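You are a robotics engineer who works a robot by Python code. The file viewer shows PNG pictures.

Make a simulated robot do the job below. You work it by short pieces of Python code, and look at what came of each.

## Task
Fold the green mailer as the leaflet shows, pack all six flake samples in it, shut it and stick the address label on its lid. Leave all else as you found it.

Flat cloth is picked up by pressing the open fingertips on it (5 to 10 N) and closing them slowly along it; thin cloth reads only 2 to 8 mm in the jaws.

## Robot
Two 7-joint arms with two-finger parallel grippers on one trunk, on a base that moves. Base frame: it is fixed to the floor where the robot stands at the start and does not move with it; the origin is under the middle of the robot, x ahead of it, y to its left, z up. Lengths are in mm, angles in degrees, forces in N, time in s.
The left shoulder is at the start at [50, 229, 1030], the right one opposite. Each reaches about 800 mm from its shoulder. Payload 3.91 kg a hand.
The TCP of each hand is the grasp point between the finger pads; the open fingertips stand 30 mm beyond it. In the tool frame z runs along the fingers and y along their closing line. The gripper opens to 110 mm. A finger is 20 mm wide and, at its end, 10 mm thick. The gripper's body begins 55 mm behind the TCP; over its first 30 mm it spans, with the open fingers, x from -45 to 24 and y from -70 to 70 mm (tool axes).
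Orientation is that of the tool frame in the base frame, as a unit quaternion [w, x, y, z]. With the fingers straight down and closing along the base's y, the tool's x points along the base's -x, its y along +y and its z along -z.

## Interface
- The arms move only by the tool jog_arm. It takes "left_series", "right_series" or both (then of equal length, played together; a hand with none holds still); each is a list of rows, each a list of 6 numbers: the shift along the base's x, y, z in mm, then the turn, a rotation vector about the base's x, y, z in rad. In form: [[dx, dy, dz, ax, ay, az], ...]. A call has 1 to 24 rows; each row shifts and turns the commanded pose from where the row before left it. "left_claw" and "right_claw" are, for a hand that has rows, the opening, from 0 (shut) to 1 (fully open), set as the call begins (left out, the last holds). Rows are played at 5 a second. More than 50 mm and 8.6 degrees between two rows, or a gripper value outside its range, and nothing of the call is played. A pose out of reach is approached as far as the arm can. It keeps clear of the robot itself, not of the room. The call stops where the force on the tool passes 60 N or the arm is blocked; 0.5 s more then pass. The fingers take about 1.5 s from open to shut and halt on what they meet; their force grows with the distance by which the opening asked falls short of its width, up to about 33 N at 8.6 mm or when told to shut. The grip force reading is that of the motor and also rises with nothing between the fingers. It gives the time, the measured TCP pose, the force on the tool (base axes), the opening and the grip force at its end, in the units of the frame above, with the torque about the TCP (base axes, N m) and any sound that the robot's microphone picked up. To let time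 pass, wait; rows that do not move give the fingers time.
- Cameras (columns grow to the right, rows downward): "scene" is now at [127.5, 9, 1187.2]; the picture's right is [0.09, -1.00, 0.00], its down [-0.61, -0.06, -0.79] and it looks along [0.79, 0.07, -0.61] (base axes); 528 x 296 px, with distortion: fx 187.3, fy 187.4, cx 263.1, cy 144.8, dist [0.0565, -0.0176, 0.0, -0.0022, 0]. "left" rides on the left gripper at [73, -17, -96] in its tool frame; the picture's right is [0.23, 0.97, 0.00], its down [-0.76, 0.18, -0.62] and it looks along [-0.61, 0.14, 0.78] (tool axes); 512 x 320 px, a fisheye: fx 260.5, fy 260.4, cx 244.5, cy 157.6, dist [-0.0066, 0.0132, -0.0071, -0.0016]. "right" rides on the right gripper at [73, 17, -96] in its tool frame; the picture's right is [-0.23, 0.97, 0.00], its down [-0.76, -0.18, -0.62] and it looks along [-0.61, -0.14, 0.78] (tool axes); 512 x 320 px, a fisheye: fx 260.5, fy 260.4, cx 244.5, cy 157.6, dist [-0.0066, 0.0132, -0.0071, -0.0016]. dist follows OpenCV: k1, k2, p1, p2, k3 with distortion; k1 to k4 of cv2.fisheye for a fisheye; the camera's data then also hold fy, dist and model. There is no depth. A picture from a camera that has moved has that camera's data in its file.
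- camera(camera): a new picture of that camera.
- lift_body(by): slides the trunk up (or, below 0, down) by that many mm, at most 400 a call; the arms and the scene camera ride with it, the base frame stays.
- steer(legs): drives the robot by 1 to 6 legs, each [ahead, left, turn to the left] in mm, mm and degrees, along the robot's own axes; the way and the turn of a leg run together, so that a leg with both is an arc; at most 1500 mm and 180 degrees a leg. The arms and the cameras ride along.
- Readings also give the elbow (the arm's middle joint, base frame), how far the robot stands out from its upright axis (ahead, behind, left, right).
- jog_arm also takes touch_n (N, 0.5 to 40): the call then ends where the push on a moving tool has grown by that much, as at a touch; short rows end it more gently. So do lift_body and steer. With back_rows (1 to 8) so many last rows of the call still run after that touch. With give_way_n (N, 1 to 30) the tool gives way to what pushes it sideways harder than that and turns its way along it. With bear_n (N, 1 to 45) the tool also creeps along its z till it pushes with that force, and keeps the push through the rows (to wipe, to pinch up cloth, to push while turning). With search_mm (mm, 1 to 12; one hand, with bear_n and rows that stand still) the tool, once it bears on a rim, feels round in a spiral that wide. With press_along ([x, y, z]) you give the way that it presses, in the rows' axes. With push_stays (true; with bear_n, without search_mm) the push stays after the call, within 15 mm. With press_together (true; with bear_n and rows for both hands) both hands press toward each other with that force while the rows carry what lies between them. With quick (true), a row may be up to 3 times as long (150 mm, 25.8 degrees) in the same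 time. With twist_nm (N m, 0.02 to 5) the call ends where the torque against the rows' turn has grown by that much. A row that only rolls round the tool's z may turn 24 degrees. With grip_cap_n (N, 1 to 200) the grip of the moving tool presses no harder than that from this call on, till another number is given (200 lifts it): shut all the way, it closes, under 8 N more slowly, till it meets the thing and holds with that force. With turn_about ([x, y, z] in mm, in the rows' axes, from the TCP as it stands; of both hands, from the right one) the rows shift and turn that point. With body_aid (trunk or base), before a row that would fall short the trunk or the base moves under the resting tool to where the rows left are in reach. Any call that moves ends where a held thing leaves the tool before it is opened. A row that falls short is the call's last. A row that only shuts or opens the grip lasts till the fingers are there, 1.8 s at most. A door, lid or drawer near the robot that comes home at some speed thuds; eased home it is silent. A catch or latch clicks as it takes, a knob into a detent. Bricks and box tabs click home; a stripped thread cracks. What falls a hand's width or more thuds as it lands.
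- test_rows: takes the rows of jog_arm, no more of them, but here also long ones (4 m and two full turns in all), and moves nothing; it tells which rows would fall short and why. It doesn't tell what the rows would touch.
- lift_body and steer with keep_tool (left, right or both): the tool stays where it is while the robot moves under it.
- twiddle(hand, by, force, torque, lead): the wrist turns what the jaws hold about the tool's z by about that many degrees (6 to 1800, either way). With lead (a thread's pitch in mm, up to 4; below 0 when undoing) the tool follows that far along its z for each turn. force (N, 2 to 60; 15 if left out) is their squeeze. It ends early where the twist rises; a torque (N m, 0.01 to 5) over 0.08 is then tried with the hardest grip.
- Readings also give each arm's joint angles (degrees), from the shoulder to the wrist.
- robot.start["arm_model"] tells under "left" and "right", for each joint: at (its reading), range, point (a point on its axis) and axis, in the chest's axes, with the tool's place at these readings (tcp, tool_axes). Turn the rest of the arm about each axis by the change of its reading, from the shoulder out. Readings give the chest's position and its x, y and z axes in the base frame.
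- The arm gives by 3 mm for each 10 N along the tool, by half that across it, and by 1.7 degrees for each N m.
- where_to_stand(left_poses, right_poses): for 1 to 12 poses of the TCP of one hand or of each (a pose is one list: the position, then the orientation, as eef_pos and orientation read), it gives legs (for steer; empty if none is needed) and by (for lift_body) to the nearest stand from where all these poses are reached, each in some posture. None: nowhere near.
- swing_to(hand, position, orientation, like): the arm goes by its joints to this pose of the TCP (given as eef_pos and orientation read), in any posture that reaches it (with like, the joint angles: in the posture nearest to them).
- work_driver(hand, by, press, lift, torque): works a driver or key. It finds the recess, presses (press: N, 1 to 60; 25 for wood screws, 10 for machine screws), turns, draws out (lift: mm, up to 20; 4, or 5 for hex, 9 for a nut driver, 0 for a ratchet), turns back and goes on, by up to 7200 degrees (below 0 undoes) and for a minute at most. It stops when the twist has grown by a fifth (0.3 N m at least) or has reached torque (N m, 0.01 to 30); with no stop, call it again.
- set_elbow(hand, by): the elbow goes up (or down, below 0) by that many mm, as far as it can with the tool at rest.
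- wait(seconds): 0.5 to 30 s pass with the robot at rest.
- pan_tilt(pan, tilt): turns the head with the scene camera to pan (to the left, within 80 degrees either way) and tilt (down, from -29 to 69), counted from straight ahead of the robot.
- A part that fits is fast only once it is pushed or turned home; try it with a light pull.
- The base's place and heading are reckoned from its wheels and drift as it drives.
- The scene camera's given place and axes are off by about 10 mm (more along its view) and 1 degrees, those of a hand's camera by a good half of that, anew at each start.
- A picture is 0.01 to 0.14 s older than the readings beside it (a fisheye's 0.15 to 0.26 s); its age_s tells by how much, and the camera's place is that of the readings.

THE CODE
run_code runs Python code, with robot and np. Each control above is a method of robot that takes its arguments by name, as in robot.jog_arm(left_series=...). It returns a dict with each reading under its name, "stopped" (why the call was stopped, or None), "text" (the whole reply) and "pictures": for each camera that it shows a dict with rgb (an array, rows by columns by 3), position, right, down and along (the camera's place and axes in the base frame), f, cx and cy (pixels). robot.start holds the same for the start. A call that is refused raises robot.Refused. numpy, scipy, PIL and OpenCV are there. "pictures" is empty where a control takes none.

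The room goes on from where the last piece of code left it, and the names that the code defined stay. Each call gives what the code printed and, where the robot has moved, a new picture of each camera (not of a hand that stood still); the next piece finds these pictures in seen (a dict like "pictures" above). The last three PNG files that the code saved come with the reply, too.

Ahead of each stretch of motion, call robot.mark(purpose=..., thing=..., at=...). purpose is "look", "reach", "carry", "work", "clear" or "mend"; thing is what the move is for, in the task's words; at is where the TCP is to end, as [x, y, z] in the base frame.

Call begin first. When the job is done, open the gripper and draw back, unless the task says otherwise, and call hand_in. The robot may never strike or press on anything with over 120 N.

Request:
begin()

```text
The code runs in /workdir/runs/start0.
t: 0.0
left_eef_pos: [409.7, 227.2, 1013.7]
left_orientation: [0.0, -0.001, 1.0, 0.0]
left_force: [0.1, 0.6, 0.3]
left_torque: [0.02, 0.0, 0.03]
left_gripper_width: 110.0
left_grasp_force: 0.0
left_joint angles: [99.2, 49.6, -68.8, 105.9, -75.4, 115.2, -119.3]
left_elbow: [262.5, 454.1, 1073.3]
right_eef_pos: [333.3, -451.4, 1074.9]
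right_orientation: [0.0, 0.0, 1.0, 0.0]
right_force: [0.2, -0.2, -0.1]
right_torque: [0.02, -0.01, 0.01]
right_gripper_width: 109.8
right_grasp_force: 0.0
right_joint angles: [8.6, 119.9, 9.6, 98.2, 122.8, -102.5, 12.1]
right_elbow: [45.6, -494.0, 1189.1]
trunk travel left (down, up): [-250.0, 253.0]
robot x, y, heading: [-2.3, -1.4, -0.0]
stands out: [456.0, 295.0, 523.0, 563.0]
chest position: [0.2, 0.4, 1029.8]
chest axes: [[1.0, 0.0, 0.0], [0.0, 1.0, 0.0], [0.0, 0.0, 1.0]]
head pan, tilt: [5.3, 37.5]
at 0 s; pictures: scene, right, left
```

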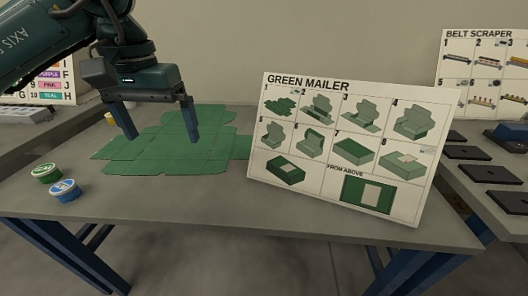

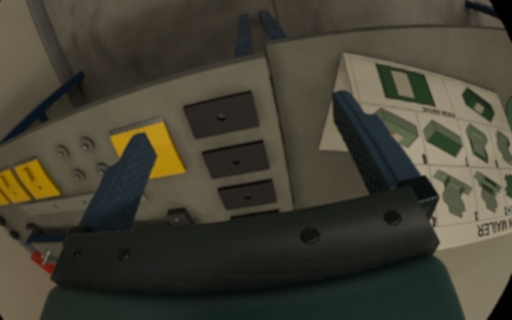

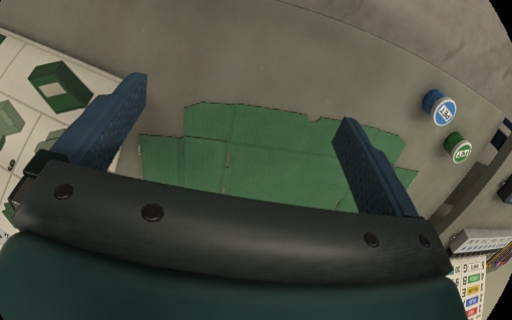

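```python
from PIL import Image
import cv2, os
print(robot.start.keys())
P=robot.start['pictures']
for k in P:
    print(k,{a:(b if a!='rgb' else b.shape) for a,b in P[k].items()})
def save(rgb,name,scale=3,box=None):
    im=Image.fromarray(np.asarray(rgb).astype('uint8'))
    if box: im=im.crop(box)
    im=im.resize((int(im.width*scale),int(im.height*scale)),Image.BICUBIC)
    im.save(name)
save(P['scene']['rgb'],'s0.png',3)
save(P['scene']['rgb'],'s0_leaf.png',7,(240,65,445,235))
print(robot.start['arm_model'])
print(os.getcwd())
```

```text
dict_keys(['stopped', 'text', 't', 'left_eef_pos', 'left_orientation', 'left_force', 'left_torque', 'left_gripper_width', 'left_grasp_force', 'left_joint angles', 'left_elbow', 'right_eef_pos', 'right_orientation', 'right_force', 'right_torque', 'right_gripper_width', 'right_grasp_force', 'right_joint angles', 'right_elbow', 'trunk travel left (down, up)', 'robot x, y, heading', 'stands out', 'chest position', 'chest axes', 'head pan, tilt', 'pictures', 'arm_model'])
scene {'position': array([ 127.5,    9. , 1187.2]), 'right': array([ 0.0917, -0.9958,  0.    ]), 'down': array([-0.6062, -0.0558, -0.7933]), 'along': array([ 0.79  ,  0.0727, -0.6088]), 'f': 187.3, 'cx': 263.1, 'cy': 144.8, 'fy': 187.4, 'dist': array([ 0.0565, -0.0176,  0.    , -0.0022,  0.    ]), 'model': 'radial', 'age_s': 0.041, 'rgb': (296, 528, 3)}
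right {'position': array([ 261.1, -434.8, 1169.2]), 'right': array([2.271e-01, 9.739e-01, 1.000e-04]), 'down': array([ 0.7614, -0.1776,  0.6235]), 'along': array([ 0.6072, -0.1415, -0.7818]), 'f': 260.5, 'cx': 244.5, 'cy': 157.6, 'fy': 260.4, 'dist': array([-0.0066,  0.0132, -0.0071, -0.0016]), 'model': 'fisheye', 'age_s': 0.227, 'rgb': (320, 512, 3)}
left {'position': array([ 337.5,  210. , 1108.2]), 'right': array([-2.285e-01,  9.735e-01, -6.000e-04]), 'down': array([0.7608, 0.179 , 0.6238]), 'along': array([ 0.6075,  0.142 , -0.7815]), 'f': 260.5, 'cx': 244.5, 'cy': 157.6, 'fy': 260.4, 'dist': array([-0.0066,  0.0132, -0.0071, -0.0016]), 'model': 'fisheye', 'age_s': 0.188, 'rgb': (320, 512, 3)}
{'left': {'at': [99.2, 49.62, -68.75, 105.86, -75.41, 115.16, -119.3], 'range': [[-66.0, 170.0], [-23.0, 147.0], [-147.0, 147.0], [2.0, 144.0], [-164.0, 164.0], [-115.0, 115.0], [-172.0, 172.0]], 'point': [[50.0, 164.6, 0.0], [50.0, 229.0, 0.0], [109.5, 299.8, 9.6], [261.1, 453.1, 41.5], [319.5, 388.7, 86.9], [410.0, 227.7, 173.6], [410.0, 227.8, 118.6]], 'axis': [[0.0, -1.0, 0.0], [-0.1599, 0.0, 0.9871], [-0.6395, -0.7618, -0.1036], [0.4216, -0.2348, -0.8759], [-0.4436, 0.789, -0.425], [0.8716, 0.4903, 0.0004], [-0.0003, -0.0004, 1.0]], 'slides': [False, False, False, False, False, False, False], 'tcp': [410.1, 227.8, -16.4], 'tool_axes': [[-1.0, -0.0011, -0.0003], [-0.0011, 1.0, 0.0004], [0.0003, 0.0004, -1.0]]}, 'right': {'at': [8.61, 119.86, 9.56, 98.17, 122.78, -102.53, 12.15], 'range': [[-66.0, 170.0], [-23.0, 147.0], [-147.0, 147.0], [2.0, 144.0], [-164.0, 164.0], [-115.0, 115.0], [-172.0, 172.0]], 'point': [[50.0, -164.6, 0.0], [50.0, -229.0, 0.0], [43.1, -309.7, 45.8], [46.0, -496.2, 158.4], [138.8, -493.4, 189.8], [333.5, -451.6, 234.1], [333.5, -451.6, 179.1]], 'axis':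 [[0.0, -1.0, 0.0], [-0.9887, 0.0, -0.1497], [-0.0745, -0.8673, 0.4922], [-0.2923, 0.4909, 0.8207], [0.9543, 0.2052, 0.2172], [0.2102, -0.9777, -0.0001], [0.0002, 0.0001, -1.0]], 'slides': [False, False, False, False, False, False, False], 'tcp': [333.5, -451.6, 44.1], 'tool_axes': [[-1.0, 0.0002, -0.0002], [0.0002, 1.0, 0.0001], [0.0002, 0.0001, -1.0]]}}
/workdir/runs/start0
at 0 s; pictures: s0.png, s0_leaf.png
```

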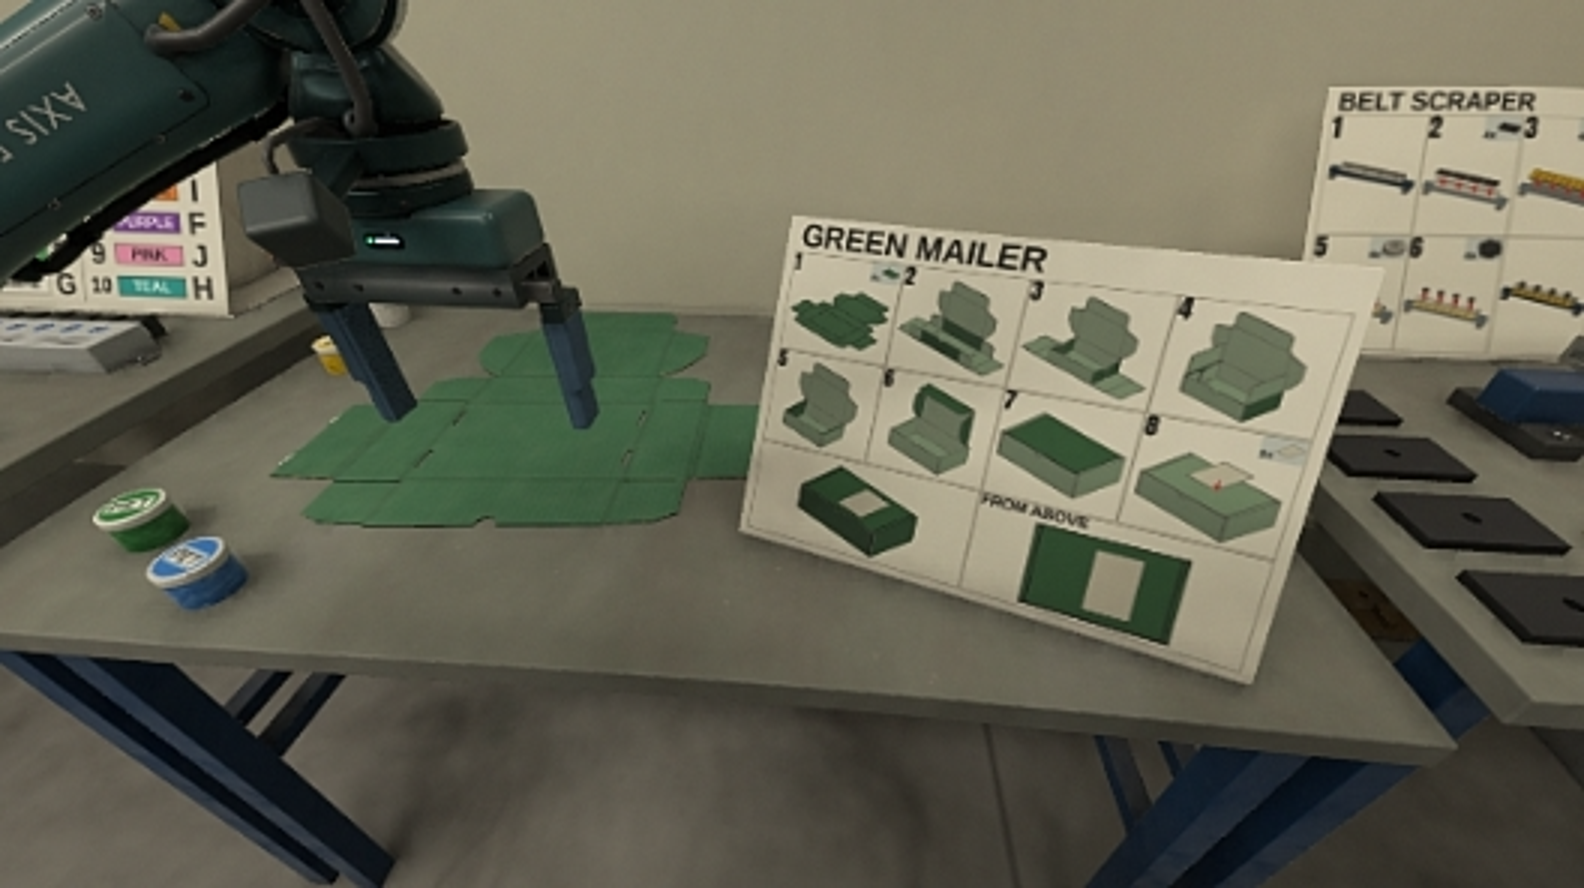

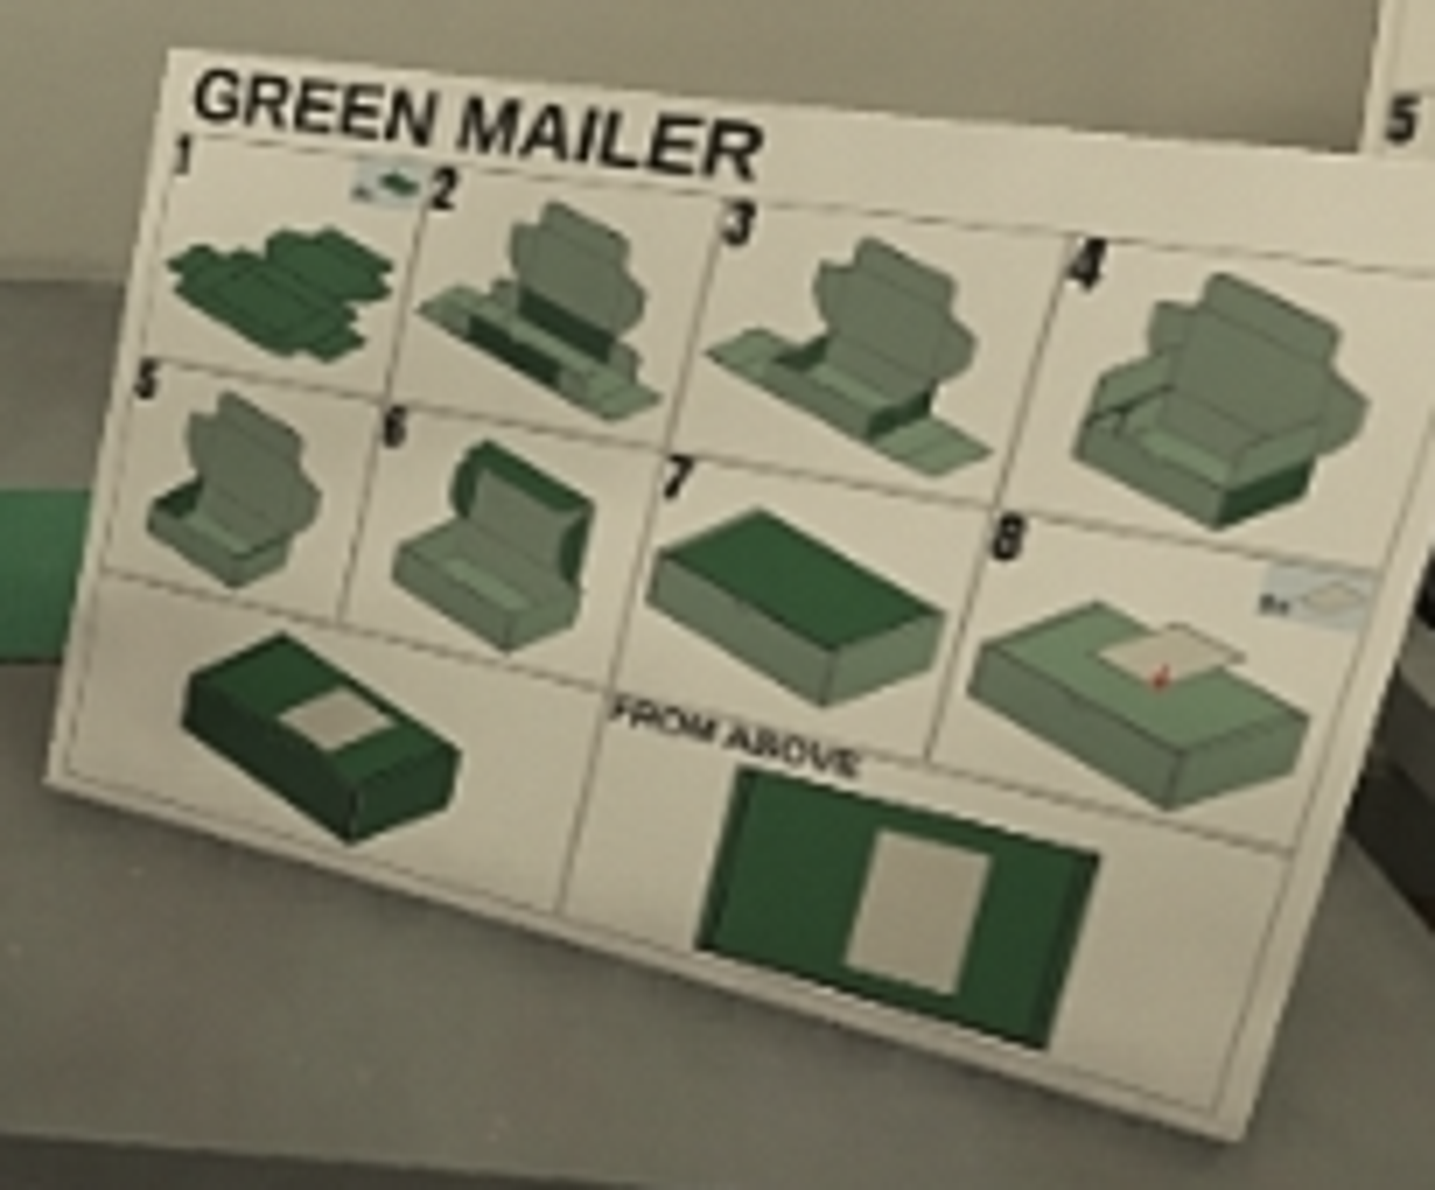

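```python
robot.mark(purpose="look",thing="green mailer, flake samples and address label",at=[410,227,1014])
r=robot.pan_tilt(pan=28,tilt=35)
print(r['text'])
p=robot.camera(camera='scene')
print(p.keys())
S1=p['pictures']['scene']
save(S1['rgb'],'s1.png',3)
save(P['left']['rgb'],'l0.png',3)
save(P['right']['rgb'],'r0.png',3)
```

```text
t: 1.3
left_eef_pos: [409.7, 227.2, 1013.7]
left_orientation: [0.0, -0.001, 1.0, 0.0]
left_force: [0.2, -0.2, -0.4]
left_torque: [0.05, 0.02, 0.01]
left_gripper_width: 110.0
left_grasp_force: 0.1
left_joint angles: [99.2, 49.6, -68.8, 105.9, -75.4, 115.2, -119.3]
left_elbow: [262.5, 454.1, 1073.3]
right_eef_pos: [333.3, -451.4, 1074.9]
right_orientation: [0.0, 0.0, 1.0, 0.0]
right_force: [0.6, 0.1, 0.5]
right_torque: [-0.03, 0.0, -0.01]
right_gripper_width: 109.8
right_grasp_force: 0.0
right_joint angles: [8.6, 119.9, 9.6, 98.2, 122.8, -102.5, 12.1]
right_elbow: [45.6, -494.0, 1189.1]
trunk travel left (down, up): [-250.0, 253.0]
robot x, y, heading: [-2.3, -1.4, -0.0]
stands out: [456.0, 295.0, 523.0, 563.0]
chest position: [0.2, 0.4, 1029.8]
chest axes: [[1.0, 0.0, 0.0], [0.0, 1.0, 0.0], [0.0, 0.0, 1.0]]
head pan, tilt: [27.9, 34.9]
dict_keys(['stopped', 'text', 'taken', 'pictures'])
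at 1 s; pictures: scene, s1.png, l0.png, r0.png
```

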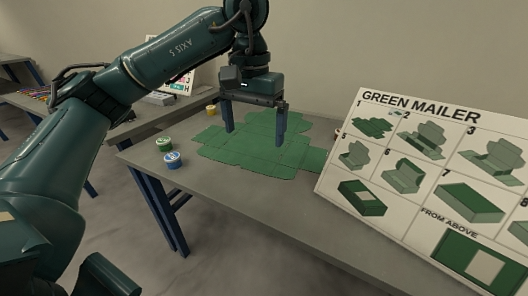

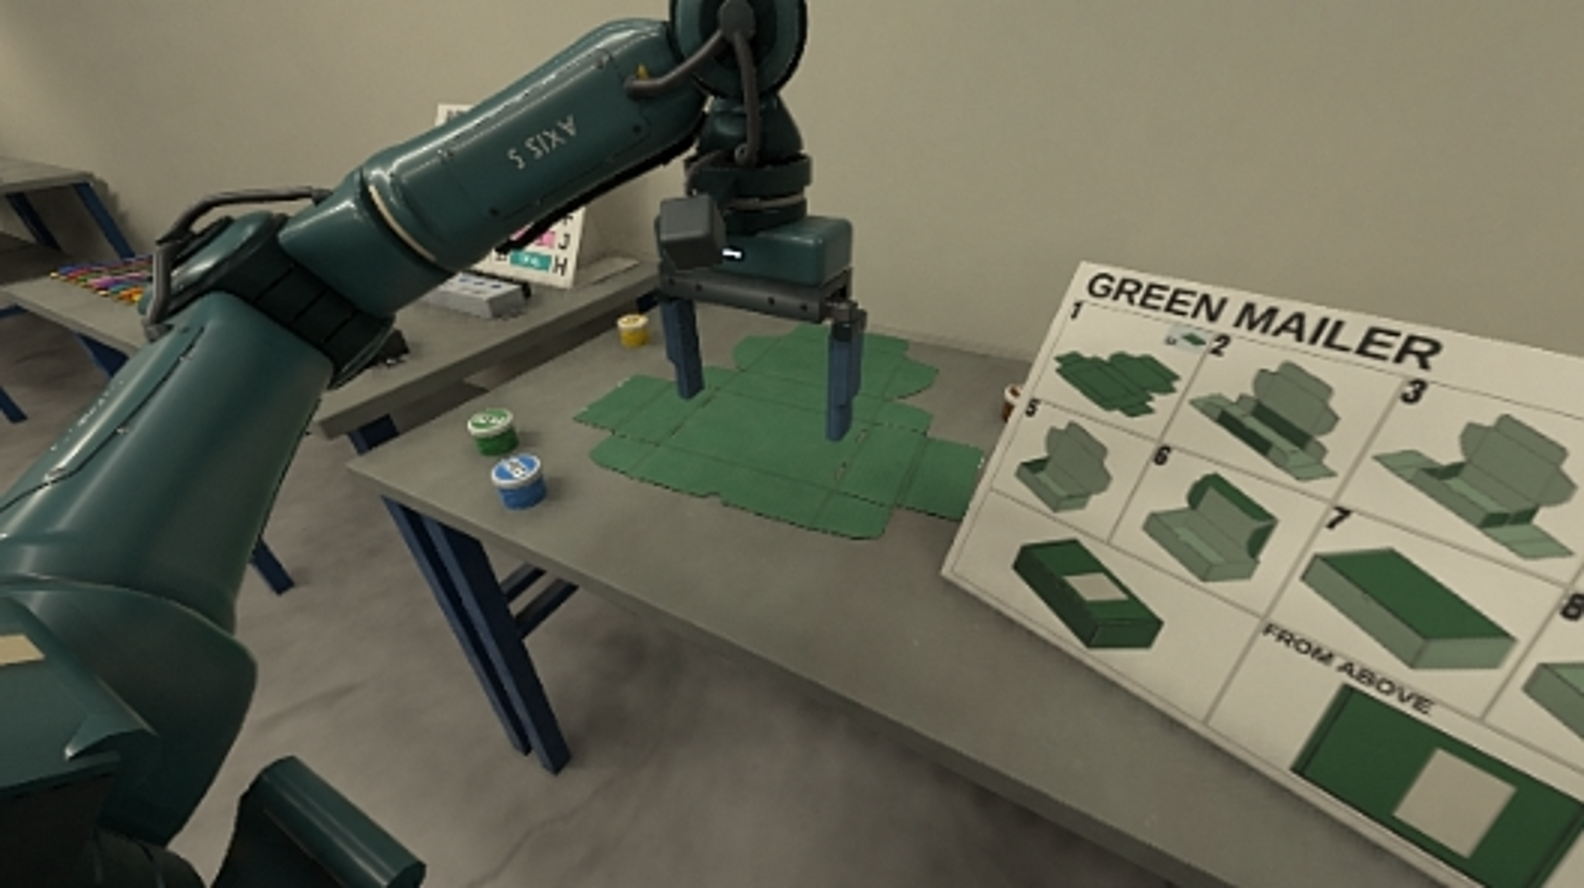

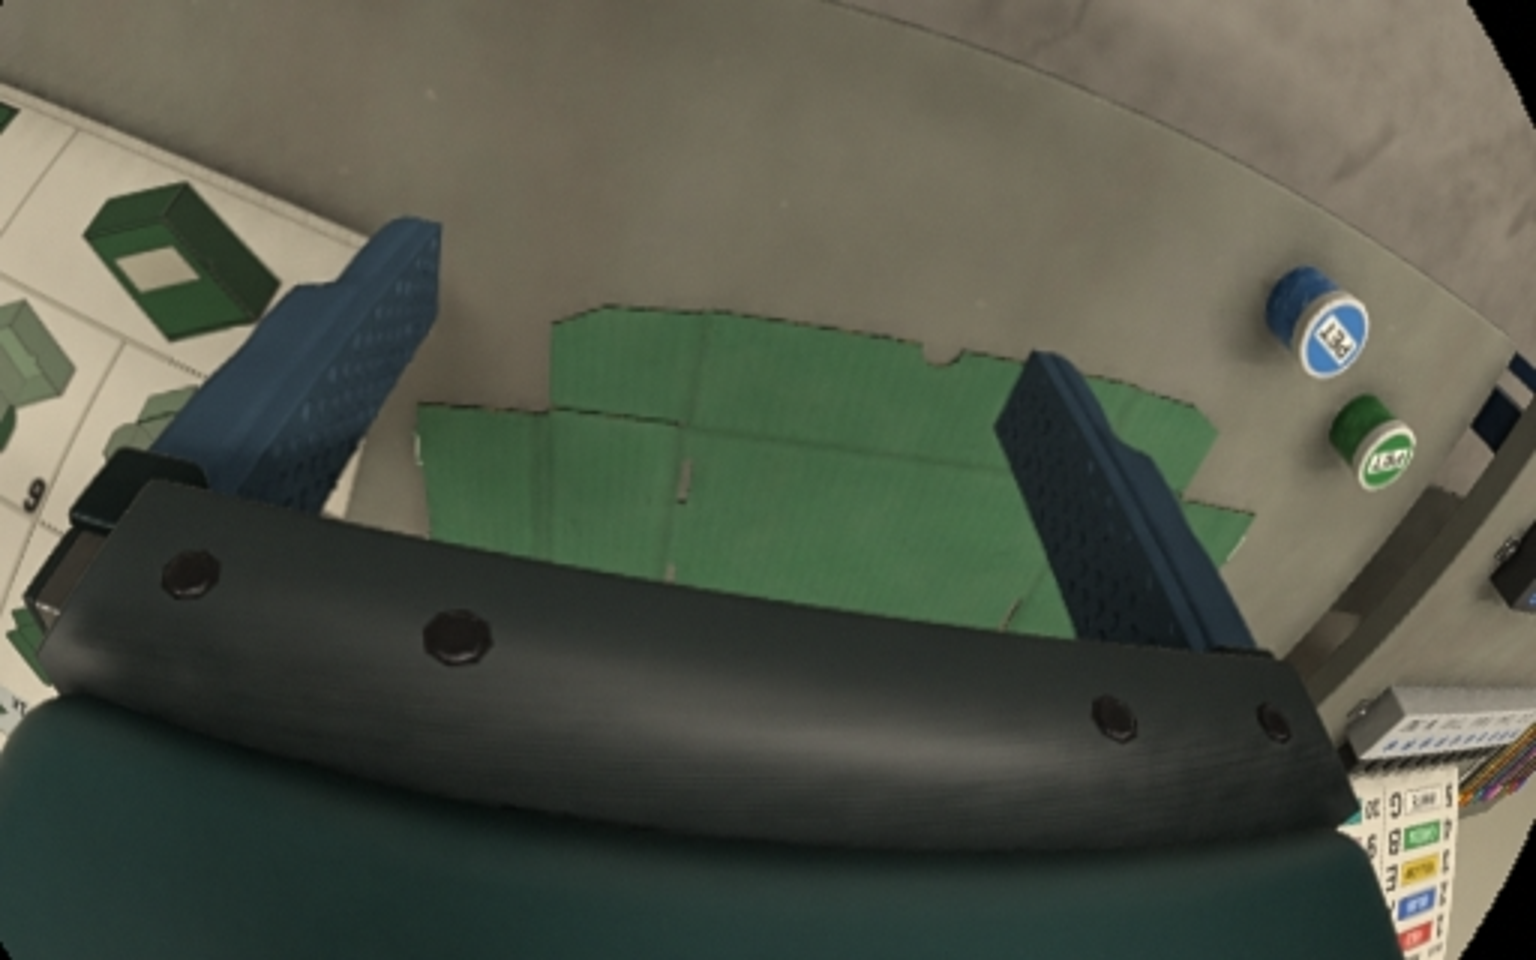

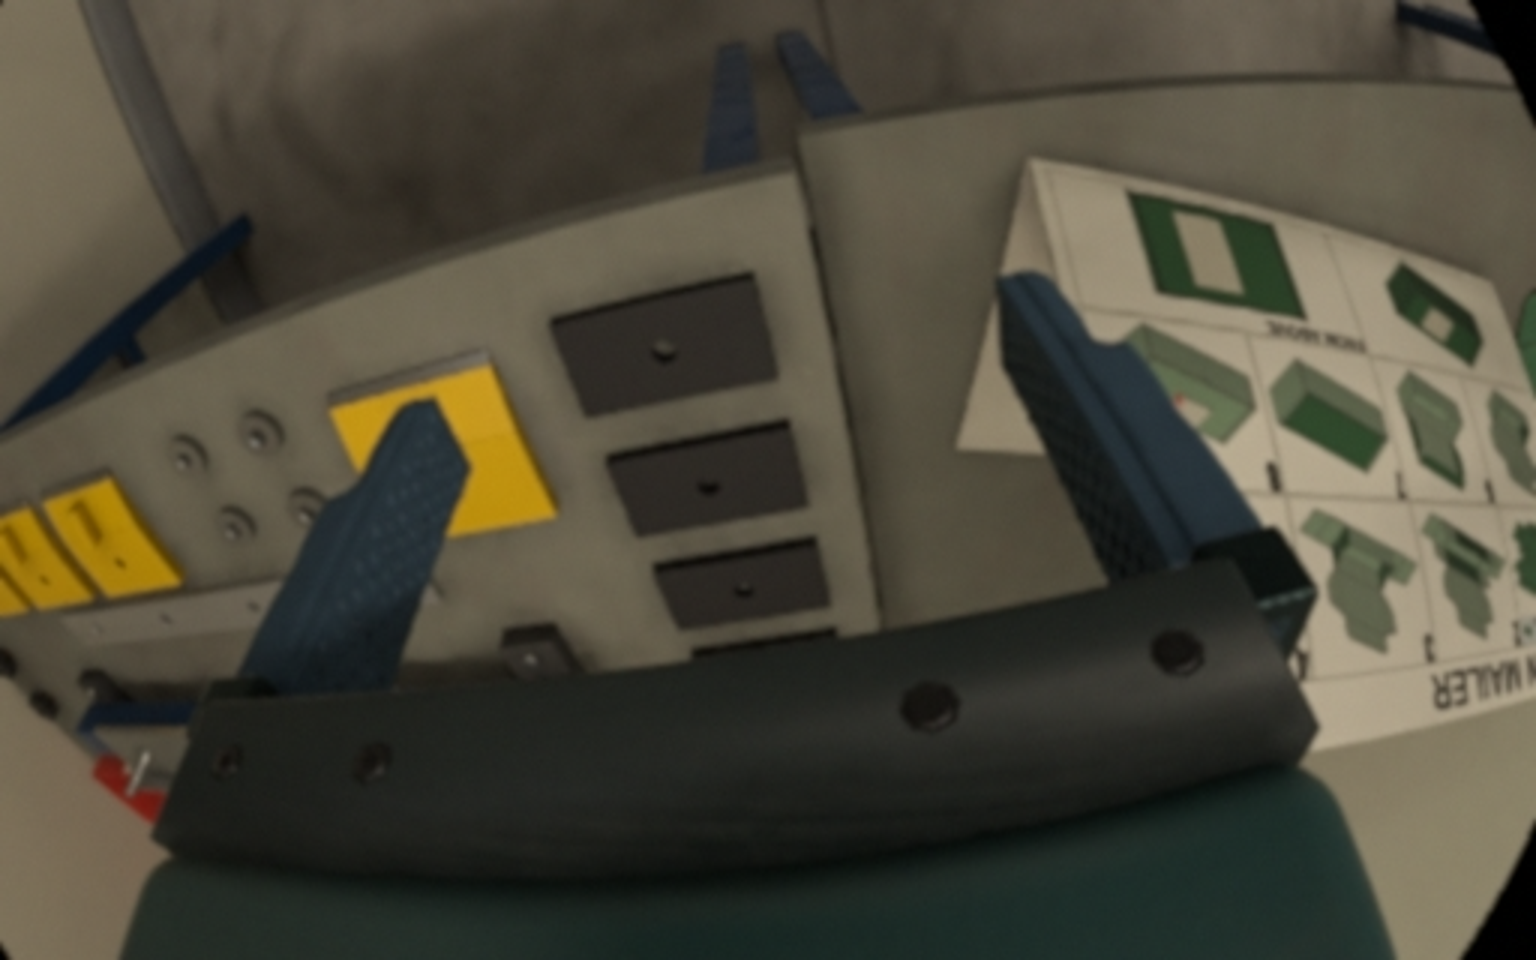

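```python
from scipy.spatial.transform import Rotation as Rot
def Kmat(c): return np.array([[c['f'],0,c['cx']],[0,c['fy'],c['cy']],[0,0,1.]])
def ray(c,uv):
    uv=np.array(uv,float).reshape(-1,1,2)
    if c['model']=='fisheye':
        n=cv2.fisheye.undistortPoints(uv,Kmat(c),np.array(c['dist'],float).reshape(4,1))
    else:
        n=cv2.undistortPointsIter(uv,Kmat(c),np.array(c['dist'],float),None,None,(3,100,1e-9)) if hasattr(cv2,'undistortPointsIter') else cv2.undistortPoints(uv,Kmat(c),np.array(c['dist'],float))
    n=n.reshape(-1,2)
    d=n[:,:1]*np.array(c['right'])+n[:,1:]*np.array(c['down'])+np.array(c['along'])
    return d/np.linalg.norm(d,axis=1,keepdims=True)
def onz(c,uv,z):
    d=ray(c,uv); o=np.array(c['position'])
    return np.squeeze(o+d*((z-o[2])/d[:,2:3]))
def proj(c,X):
    X=np.array(X,float).reshape(-1,3)-np.array(c['position'])
    Y=np.stack([X@np.array(c['right']),X@np.array(c['down']),X@np.array(c['along'])],1)
    if c['model']=='fisheye':
        r=np.hypot(Y[:,0],Y[:,1])+1e-12; th=np.arctan2(r,Y[:,2]); k=c['dist']
        td=th*(1+k[0]*th**2+k[1]*th**4+k[2]*th**6+k[3]*th**8)
        td=np.where(th>1.35,10,td)
        return np.stack([c['f']*td*Y[:,0]/r+c['cx'],c['fy']*td*Y[:,1]/r+c['cy']],1)
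    z=np.where(Y[:,2]>1e-3,Y[:,2],1e-3)
    x=Y[:,0]/z; y=Y[:,1]/z; k1,k2,p1,p2,k3=c['dist']; r2=x*x+y*y
    f=1+k1*r2+k2*r2**2+k3*r2**3
    xd=x*f+2*p1*x*y+p2*(r2+2*x*x); yd=y*f+p1*(r2+2*y*y)+2*p2*x*y
    bad=r2>3.2
    return np.stack([np.where(bad,-1e4,c['f']*xd+c['cx']),np.where(bad,-1e4,c['fy']*yd+c['cy'])],1)
def tri(*obs):
    A=np.zeros((3,3));b=np.zeros(3);L=[]
    for c,uv in obs:
        d=ray(c,uv)[0];o=np.array(c['position']);M=np.eye(3)-np.outer(d,d);A+=M;b+=M@o;L.append((M,o))
    X=np.linalg.solve(A,b)
    return X.round(1),[round(float(np.linalg.norm(M@(X-o))),1) for M,o in L]
def u3(x,y,s=3,box=(0,0)): return ((x+.5)/s-.5+box[0],(y+.5)/s-.5+box[1])
S0=P['scene'];L0=P['left'];R0=P['right']
print('notch',tri((S0,u3(487,518)),(L0,u3(943,362)),(S1,u3(717,493))))
print('slot',tri((S0,u3(627,458)),(L0,u3(684,480)),(S1,u3(840,470))))
print('left inner corner',tri((S0,u3(272,476)),(L0,u3(1255,514)),(S1,u3(575,418))))
print('blue top',tri((S0,u3(190,560)),(L0,u3(1332,334)),(S1,u3(517,467))))
print('green top',tri((S0,u3(130,506)),(L0,u3(1387,456)),(S1,u3(491,420))))
print('table corner',tri((S0,u3(1455,746)),(R0,u3(800,135))))
print('leaflet corners',tri((S0,u3(1252,683)),(R0,u3(1032,157))),tri((S0,u3(739,532)),(R0,u3(1492,278)),(S1,u3(942,573))))
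```

```text
notch (array([509.1, 354.9, 767.2]), [1.8, 5.6, 5.3])
slot (array([615. , 244.4, 766.9]), [1.5, 1.4, 2.8])
left inner corner (array([550.6, 614.1, 770.3]), [4.2, 8.8, 5.6])
blue top (array([405.6, 536.4, 812.2]), [4.8, 6.7, 3.6])
green top (array([456.9, 640.2, 814.6]), [3.7, 8.1, 5.1])
table corner (array([ 358.2, -425.2,  777.9]), [2.9, 2.9])
leaflet corners (array([ 387.4, -308.1,  784.9]), [3.0, 3.0]) (array([502.7,  91.9, 782. ]), [5.0, 4.0, 2.0])
at 1 s; pictures: none, as the robot has not moved
```

```python
def topview(c,z,xr,yr,res=1.0,name=None,grid=50,gain=1.0):
    xs=np.arange(xr[1],xr[0],-res); ys=np.arange(yr[1],yr[0],-res)
    X,Y=np.meshgrid(xs,ys,indexing='ij')
    uv=proj(c,np.stack([X.ravel(),Y.ravel(),np.full(X.size,z)],1)).astype('float32')
    im=cv2.remap(np.ascontiguousarray(c['rgb']).astype('uint8'),uv[:,0].reshape(X.shape),uv[:,1].reshape(X.shape),cv2.INTER_CUBIC)
    im=np.clip(im*float(gain),0,255).astype('uint8')
    if grid:
        for x in np.arange(np.ceil(xr[0]/grid)*grid,xr[1],grid):
            i=int((xr[1]-x)/res); cv2.line(im,(0,i),(12,i),(255,255,0),1); cv2.putText(im,str(int(x)),(14,i+4),0,0.4,(255,255,0),1)
            for y in np.arange(np.ceil(yr[0]/grid)*grid,yr[1],grid):
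                j=int((yr[1]-y)/res); cv2.circle(im,(j,i),1,(255,255,0),-1)
        for y in np.arange(np.ceil(yr[0]/grid)*grid,yr[1],grid):
            j=int((yr[1]-y)/res); cv2.line(im,(j,0),(j,12),(255,255,0),1); cv2.putText(im,str(int(y)),(j-12,24),0,0.4,(255,255,0),1)
    if name: Image.fromarray(im).save(name)
    return im
topview(S0,772,(300,1200),(-500,900),1.0,'t0.png',gain=1.4)
topview(S1,772,(300,1200),(-500,900),1.0,'t1.png',gain=1.4)
topview(L0,772,(300,800),(0,800),0.6,'t2.png',gain=1.3)
```

```text
at 1 s; pictures: t0.png, t1.png, t2.png
```

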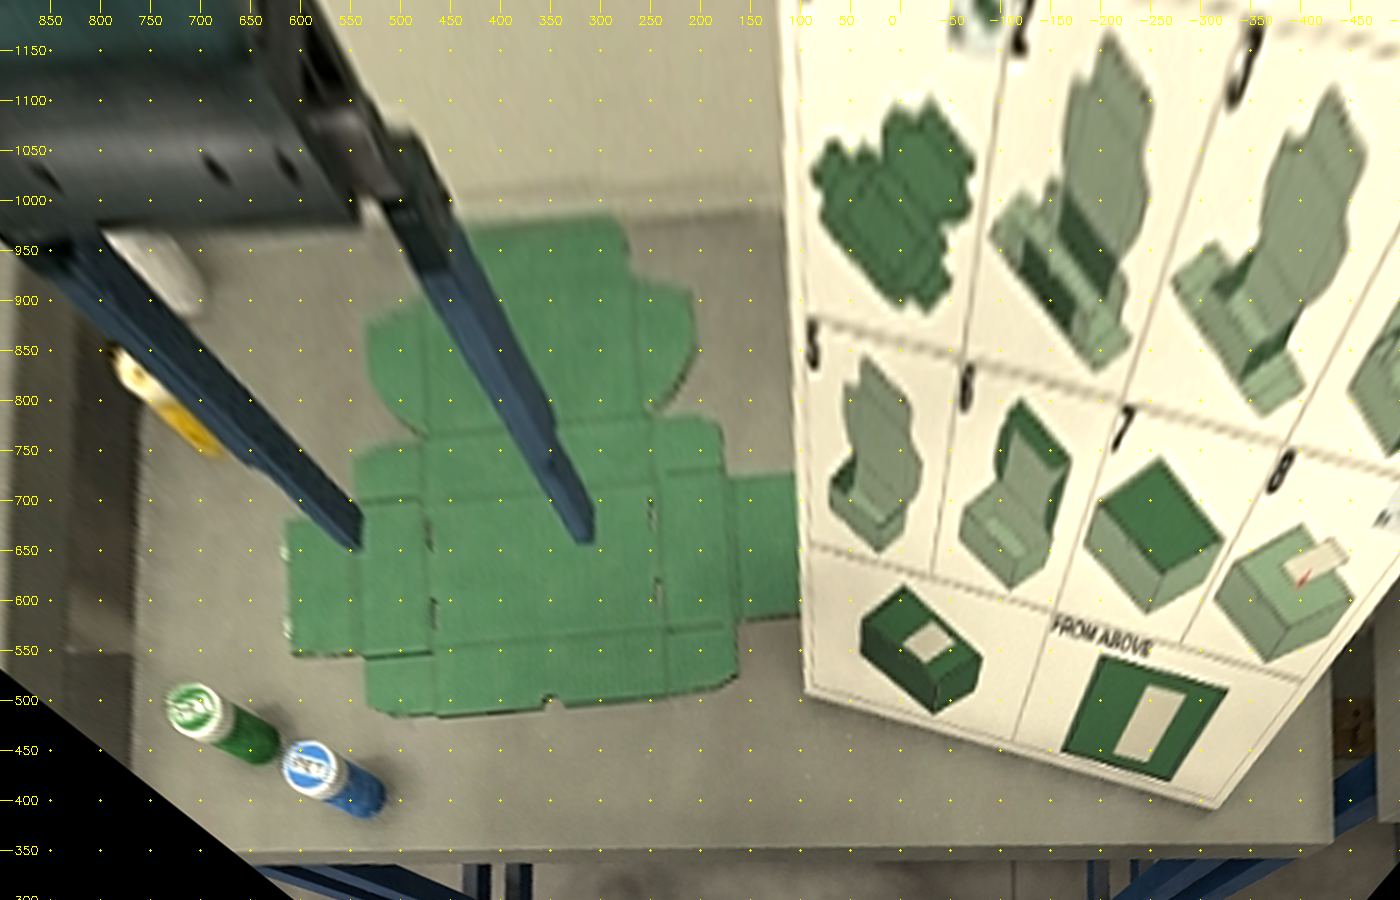

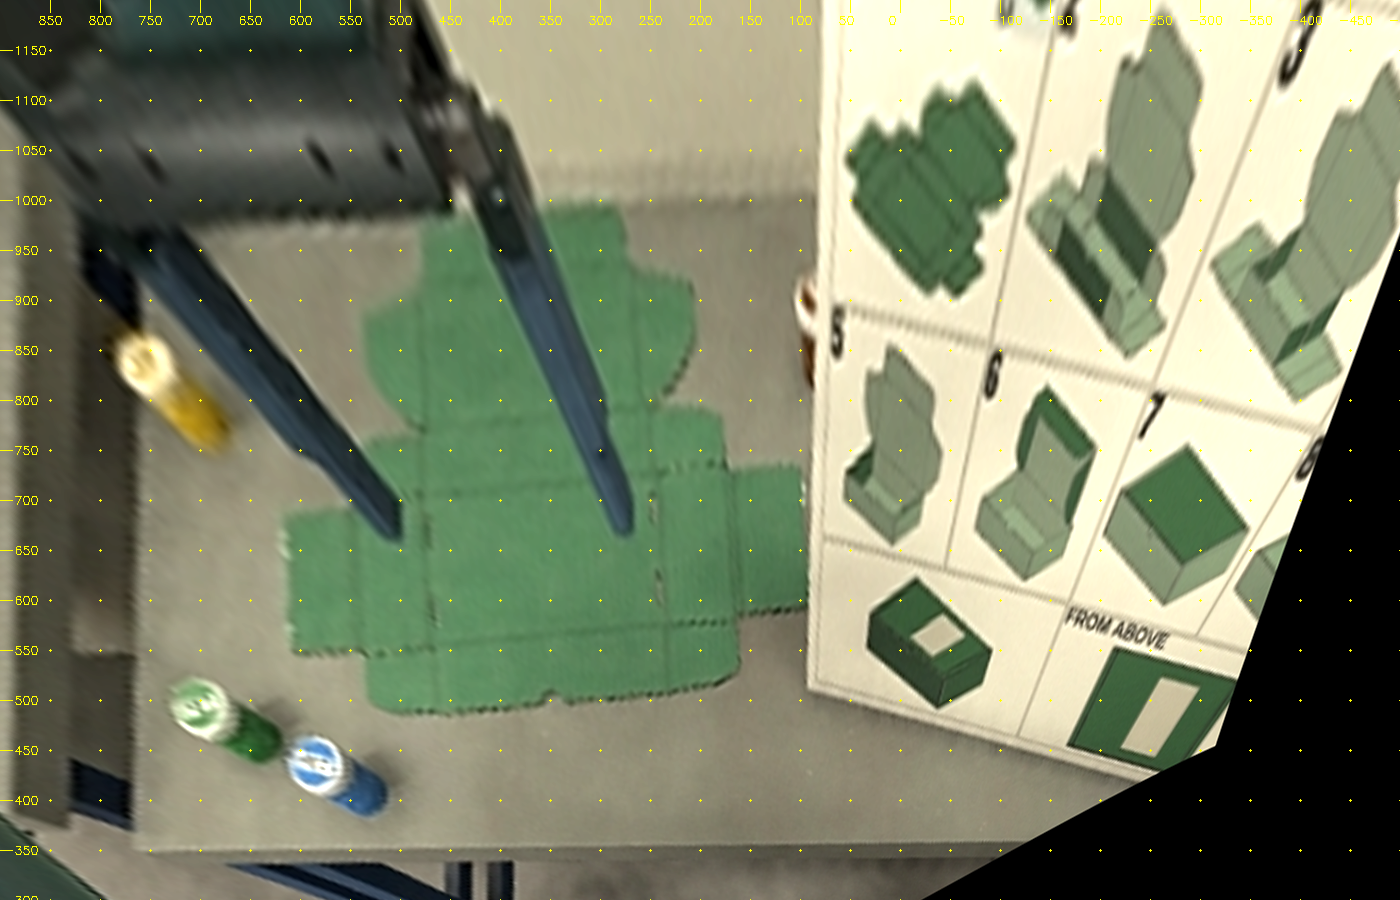

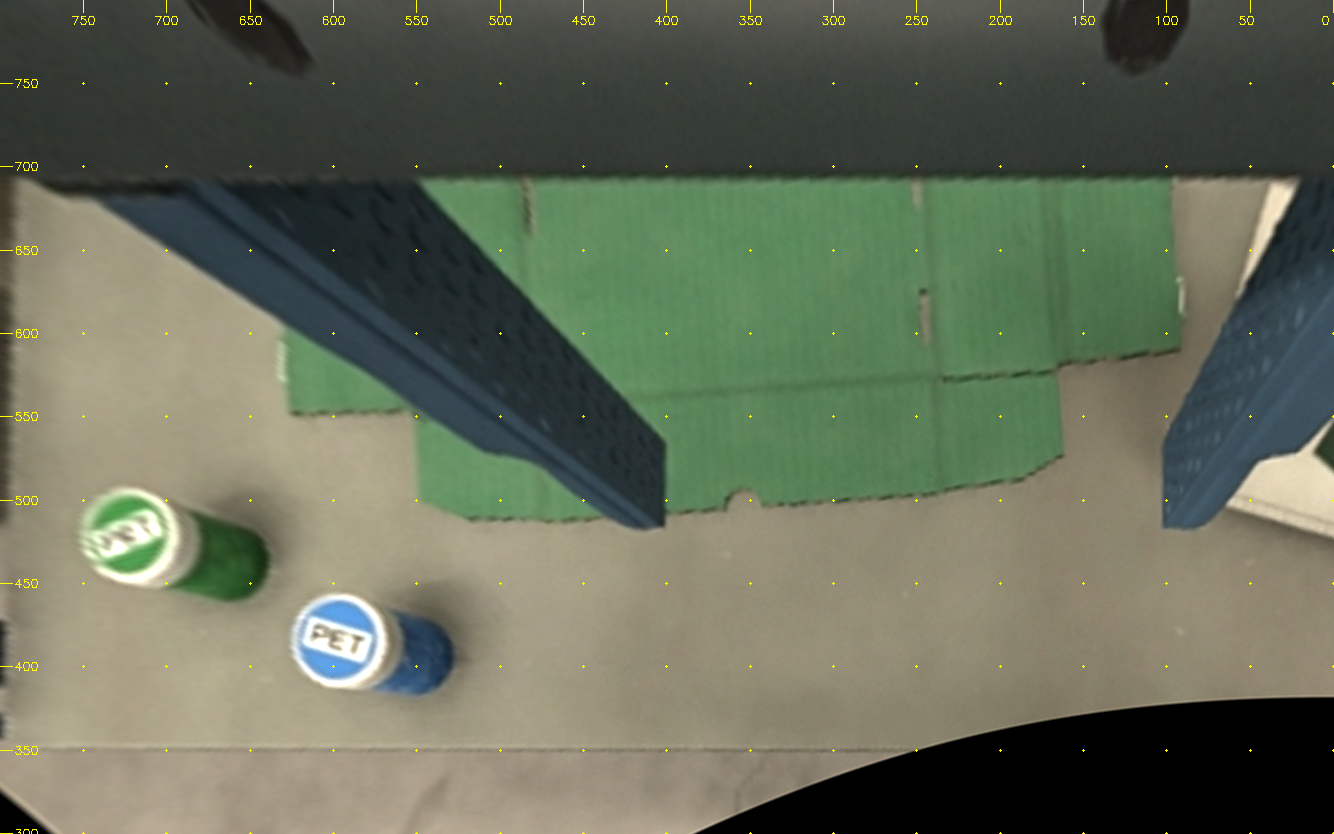

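```python
print('leaf top left',tri((S0,u3(793,217)),(S1,u3(1083,262))))
# plane of leaflet: use bottom corners and right-camera points
print('num4',tri((S0,u3(1185,308)),(R0,u3(1298,665))))
print('num8',tri((S0,u3(1152,425)),(R0,u3(1274,476))))
print('R',tri((S0,u3(1035,260)),(R0,u3(1443,692)),(S1,u3(1428,353))))
print('rear foot',onz(R0,u3(958,448),775))
A=onz(S0,u3(1252,683),775);B=onz(S0,u3(739,532),775);C=tri((S0,u3(1035,260)),(R0,u3(1443,692)),(S1,u3(1428,353)))[0]
n=np.cross(B-A,C-A);n/=np.linalg.norm(n)
for uv in [u3(793,217),u3(1383,268)]:
    d=ray(S0,uv)[0];o=S0['position'];print(o+d*((A-o)@n)/(d@n))
print(A,B,n)
save(S0['rgb'],'a.png',8,(20,85,260,205))
```

```text
leaf top left (array([ 619.2,   51.9, 1044.2]), [2.4, 2.4])
num4 (array([ 548.5, -246.4, 1004.8]), [1.9, 1.9])
num8 (array([ 502.6, -233.2,  930.3]), [2.1, 2.1])
R (array([ 585.5, -145.8, 1027.2]), [4.6, 2.7, 2.7])
rear foot [ 579.30265641 -360.59132542  775.        ]
[ 644.38258222   53.98847075 1034.23696146]
[ 536.97284654 -349.82069996 1039.70442362]
[ 390.34151291 -315.6999433   775.        ] [502.61140156  94.0894622  775.        ] [ 0.83850692 -0.2297255  -0.49409751]
at 1 s; pictures: a.png
```

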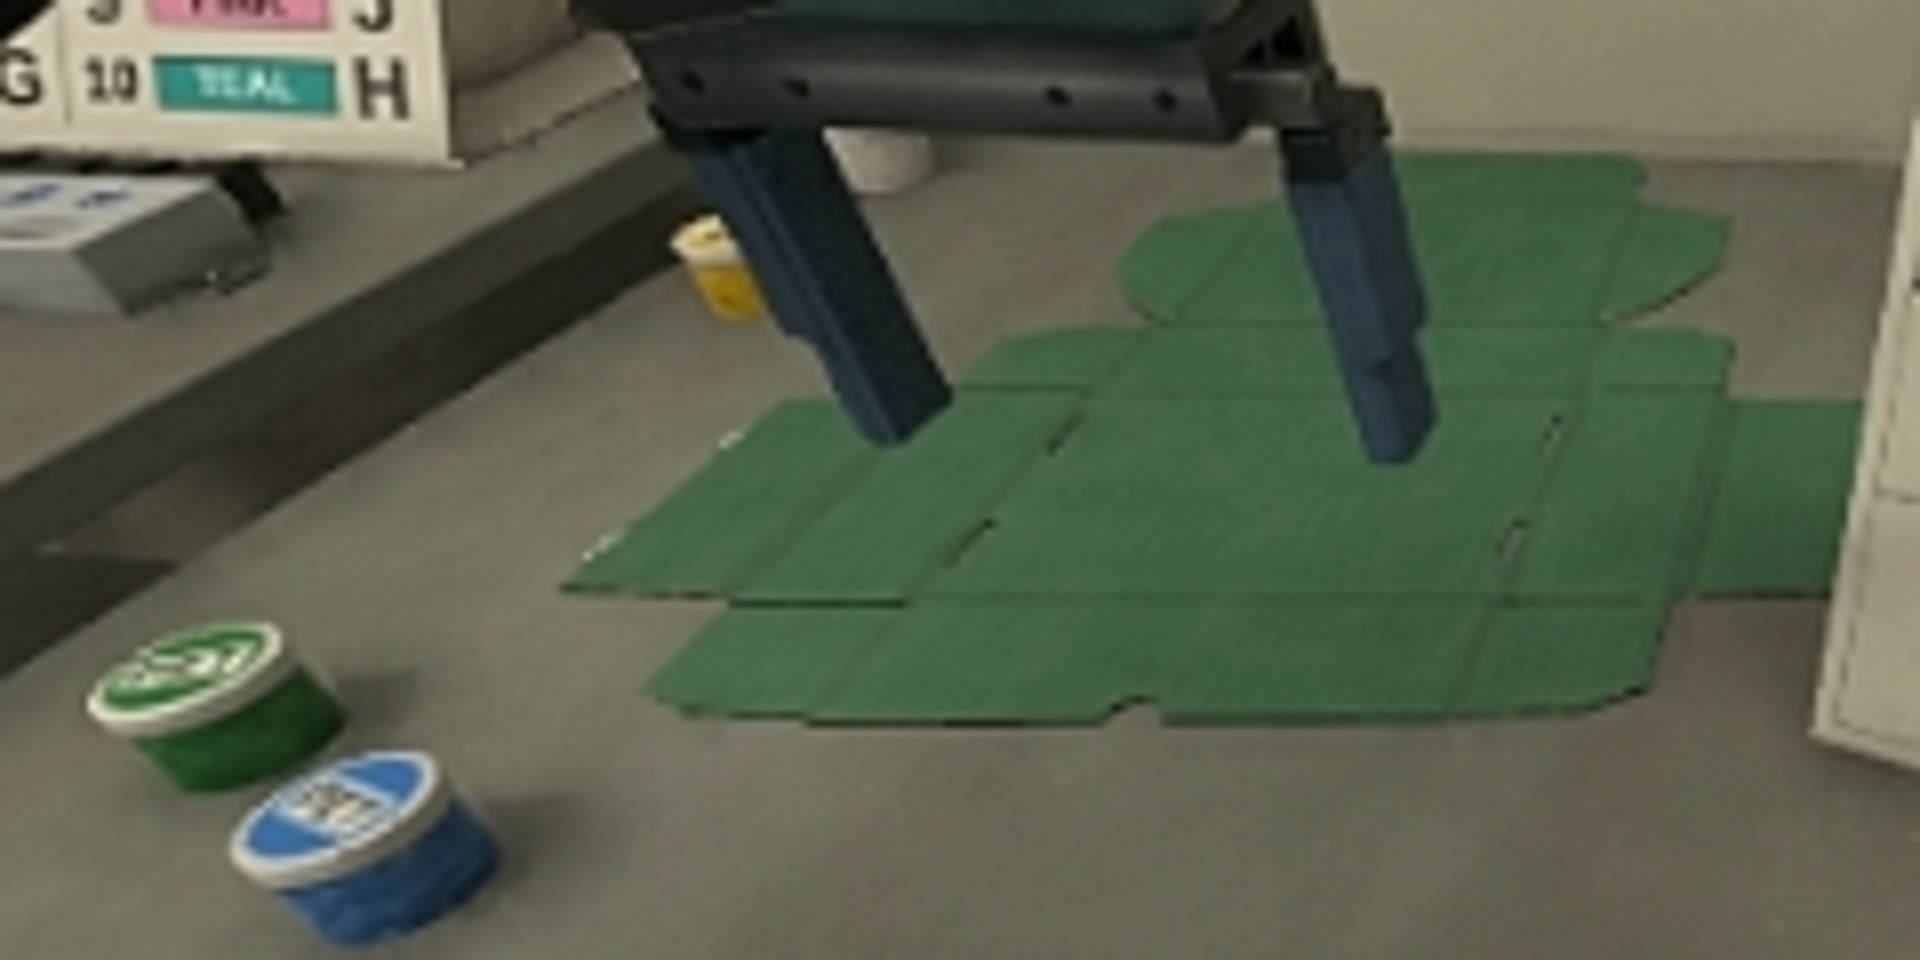

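```python
print('left leg foot',onz(S1,u3(556,772),0),onz(S1,u3(570,762),0),onz(S1,u3(528,752),0),onz(S0,u3(390,872),0),onz(S0,u3(338,880),0))
AM=robot.start['arm_model']
def fk(hand,q,chest):
    m=AM[hand];R=np.eye(3);t=np.zeros(3);pts=[];axs=[]
    for i in range(7):
        a=np.array(m['axis'][i]);p=np.array(m['point'][i])
        pts.append(R@p+t);axs.append(R@a)
        Ri=Rot.from_rotvec(a/np.linalg.norm(a)*np.radians(q[i]-m['at'][i])).as_matrix()
        t=R@(p-Ri@p)+t;R=R@Ri
    T=np.array(m['tool_axes']).T
    return np.array(pts)+chest,R@np.array(m['tcp'])+t+chest,R@T,np.array(axs)
for h in ['left','right']:
    pts,tcp,T,ax=fk(h,[0,0,0,0,0,0,0],np.zeros(3));print(pts.round(0),tcp.round(0),T.round(2),ax.round(2),sep='\n')
print(robot.where_to_stand(left_poses=[[650,620,803,0,0,1,0],[640,400,803,0,0,1,0],[850,530,803,0,0,1,0],[405,536,803,0,0,1,0]],right_poses=[[660,110,803,0,0,1,0],[500,330,803,0,0,1,0],[850,200,803,0,0,1,0]]))
```

```text
left leg foot [389.36387941 710.89517667   0.        ] [415.1601598  700.63513612   0.        ] [391.0445423 790.2008322   0.       ] [400.44610704 711.11122039   0.        ] [383.76504784 789.57680827   0.        ]
[[  50.  165.    0.]
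 [  50.  229.    0.]
 [  50.  229.  -93.]
 [  70.  229. -310.]
 [  50.  229. -406.]
 [  50.  229. -610.]
 [  50.  229. -665.]]
[  50.  229. -800.]
[[-1. -0.  0.]
 [-0.  1. -0.]
 [-0. -0. -1.]]
[[ 0. -1.  0.]
 [ 1.  0.  0.]
 [-0. -0.  1.]
 [-0. -1. -0.]
 [-0. -0.  1.]
 [ 0. -1.  0.]
 [-0.  0.  1.]]
[[  50. -165.    0.]
 [  50. -229.    0.]
 [  50. -229.  -93.]
 [  70. -229. -310.]
 [  50. -229. -406.]
 [  50. -229. -610.]
 [  50. -229. -665.]]
[  50. -229. -800.]
[[-1.  0.  0.]
 [ 0.  1. -0.]
 [-0. -0. -1.]]
[[ 0. -1.  0.]
 [-1.  0.  0.]
 [ 0.  0. -1.]
 [-0. -1. -0.]
 [ 0.  0. -1.]
 [-0. -1.  0.]
 [ 0. -0. -1.]]
{'stopped': None, 'text': 'legs: None\nby: None', 'legs': None, 'by': None, 'pictures': {}}
at 1 s; pictures: scene
```

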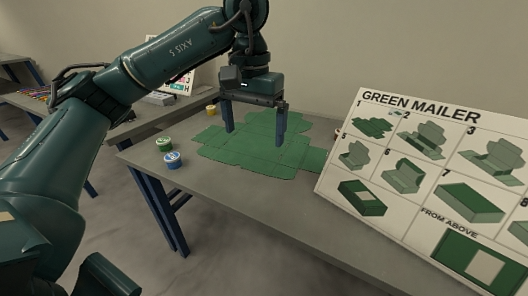

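```python
D=[0,0,1,0]
for xl in [640,700,750,800,850,900]:
    print(xl,robot.where_to_stand(left_poses=[[xl,500,803]+D],right_poses=[[xl,250,803]+D])['text'].replace('\n',' '))
print(robot.where_to_stand(left_poses=[[650,620,803]+D,[640,400,803]+D],right_poses=[[660,110,803]+D,[500,330,803]+D])['text'])
```

```text
640 legs: [[225.0, 150.0, 0.0]] by: 0.0
700 legs: [[225.0, 300.0, 0.0]] by: 0.0
750 legs: [[225.0, 375.0, 0.0]] by: 0.0
800 legs: [[225.0, 375.0, 0.0]] by: 0.0
850 legs: None by: None
900 legs: None by: None
legs: [[150.0, 225.0, 0.0]]
by: 0.0
at 1 s; pictures: scene
```

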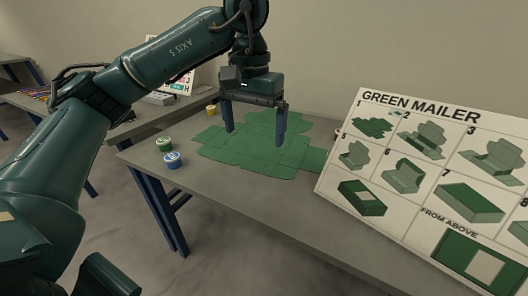

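```python
ST={}
def upd(r,show=True):
    global ST
    ST={k:v for k,v in r.items() if k!='pictures'}
    if show:
        print('t',r.get('t'),'stopped',r.get('stopped'))
        for h in ['left','right']:
            print(' ',h,r[h+'_eef_pos'],r[h+'_orientation'],'F',r[h+'_force'],'w',r[h+'_gripper_width'],'g',r[h+'_grasp_force'],'q',r[h+'_joint angles'],'el',r[h+'_elbow'])
        print('  base',r['robot x, y, heading'],'chest',r['chest position'])
        known=('t:','left_eef','left_or','left_force:','left_torque:','left_grip','left_grasp','left_joint','left_elbow','right_eef','right_or','right_force:','right_torque:','right_grip','right_grasp','right_joint','right_elbow','trunk travel','robot x','stands out','chest','head pan')
        for l in r['text'].split('\n'):
            if not l.startswith(known): print('  >>',l)
    return r
robot.mark(purpose="reach",thing="green mailer",at=[580,587,1144])
upd(robot.lift_body(by=130))
upd(robot.steer(legs=[[170,360,0]]))
upd(robot.pan_tilt(pan=0,tilt=52),False)
def cam(n): return robot.camera(camera=n)['pictures'][n]
S2=cam('scene');L2=cam('left');R2=cam('right')
save(S2['rgb'],'a.png',3);save(L2['rgb'][::-1,::-1],'b.png',3);save(R2['rgb'][::-1,::-1],'c.png',3)
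```

```text
t 3.4 stopped None
  left [410.1, 228.2, 1141.9] [0.0, -0.001, 1.0, 0.0] F [0.7, -0.8, -0.5] w 110.0 g 0.0 q [99.1, 49.7, -68.9, 106.0, -75.5, 115.0, -119.3] el [262.5, 453.0, 1202.1]
  right [335.0, -451.0, 1202.6] [0.0, 0.0, 1.0, 0.0] F [-0.4, -0.3, 0.4] w 109.8 g 0.2 q [8.7, 119.6, 9.5, 98.4, 122.6, -102.5, 12.3] el [45.0, -495.1, 1320.1]
  base [-2.3, -1.4, -0.0] chest [0.1, 0.5, 1160.0]
t 7.3 stopped None
  left [578.0, 583.4, 1144.4] [-0.001, 0.004, 1.0, 0.001] F [0.3, -0.1, 0.1] w 110.0 g 0.0 q [99.2, 49.7, -68.8, 105.9, -75.4, 115.1, -119.3] el [433.9, 811.6, 1199.4]
  right [497.6, -96.3, 1203.5] [0.0, 0.005, 1.0, 0.0] F [-0.2, 0.1, 0.8] w 109.8 g 0.0 q [8.6, 119.7, 9.6, 98.3, 122.7, -102.5, 12.2] el [212.3, -139.5, 1315.6]
  base [168.8, 360.5, -0.6] chest [167.7, 357.3, 1161.6]
at 9 s; pictures: scene, right, left, a.png, b.png, c.png
```

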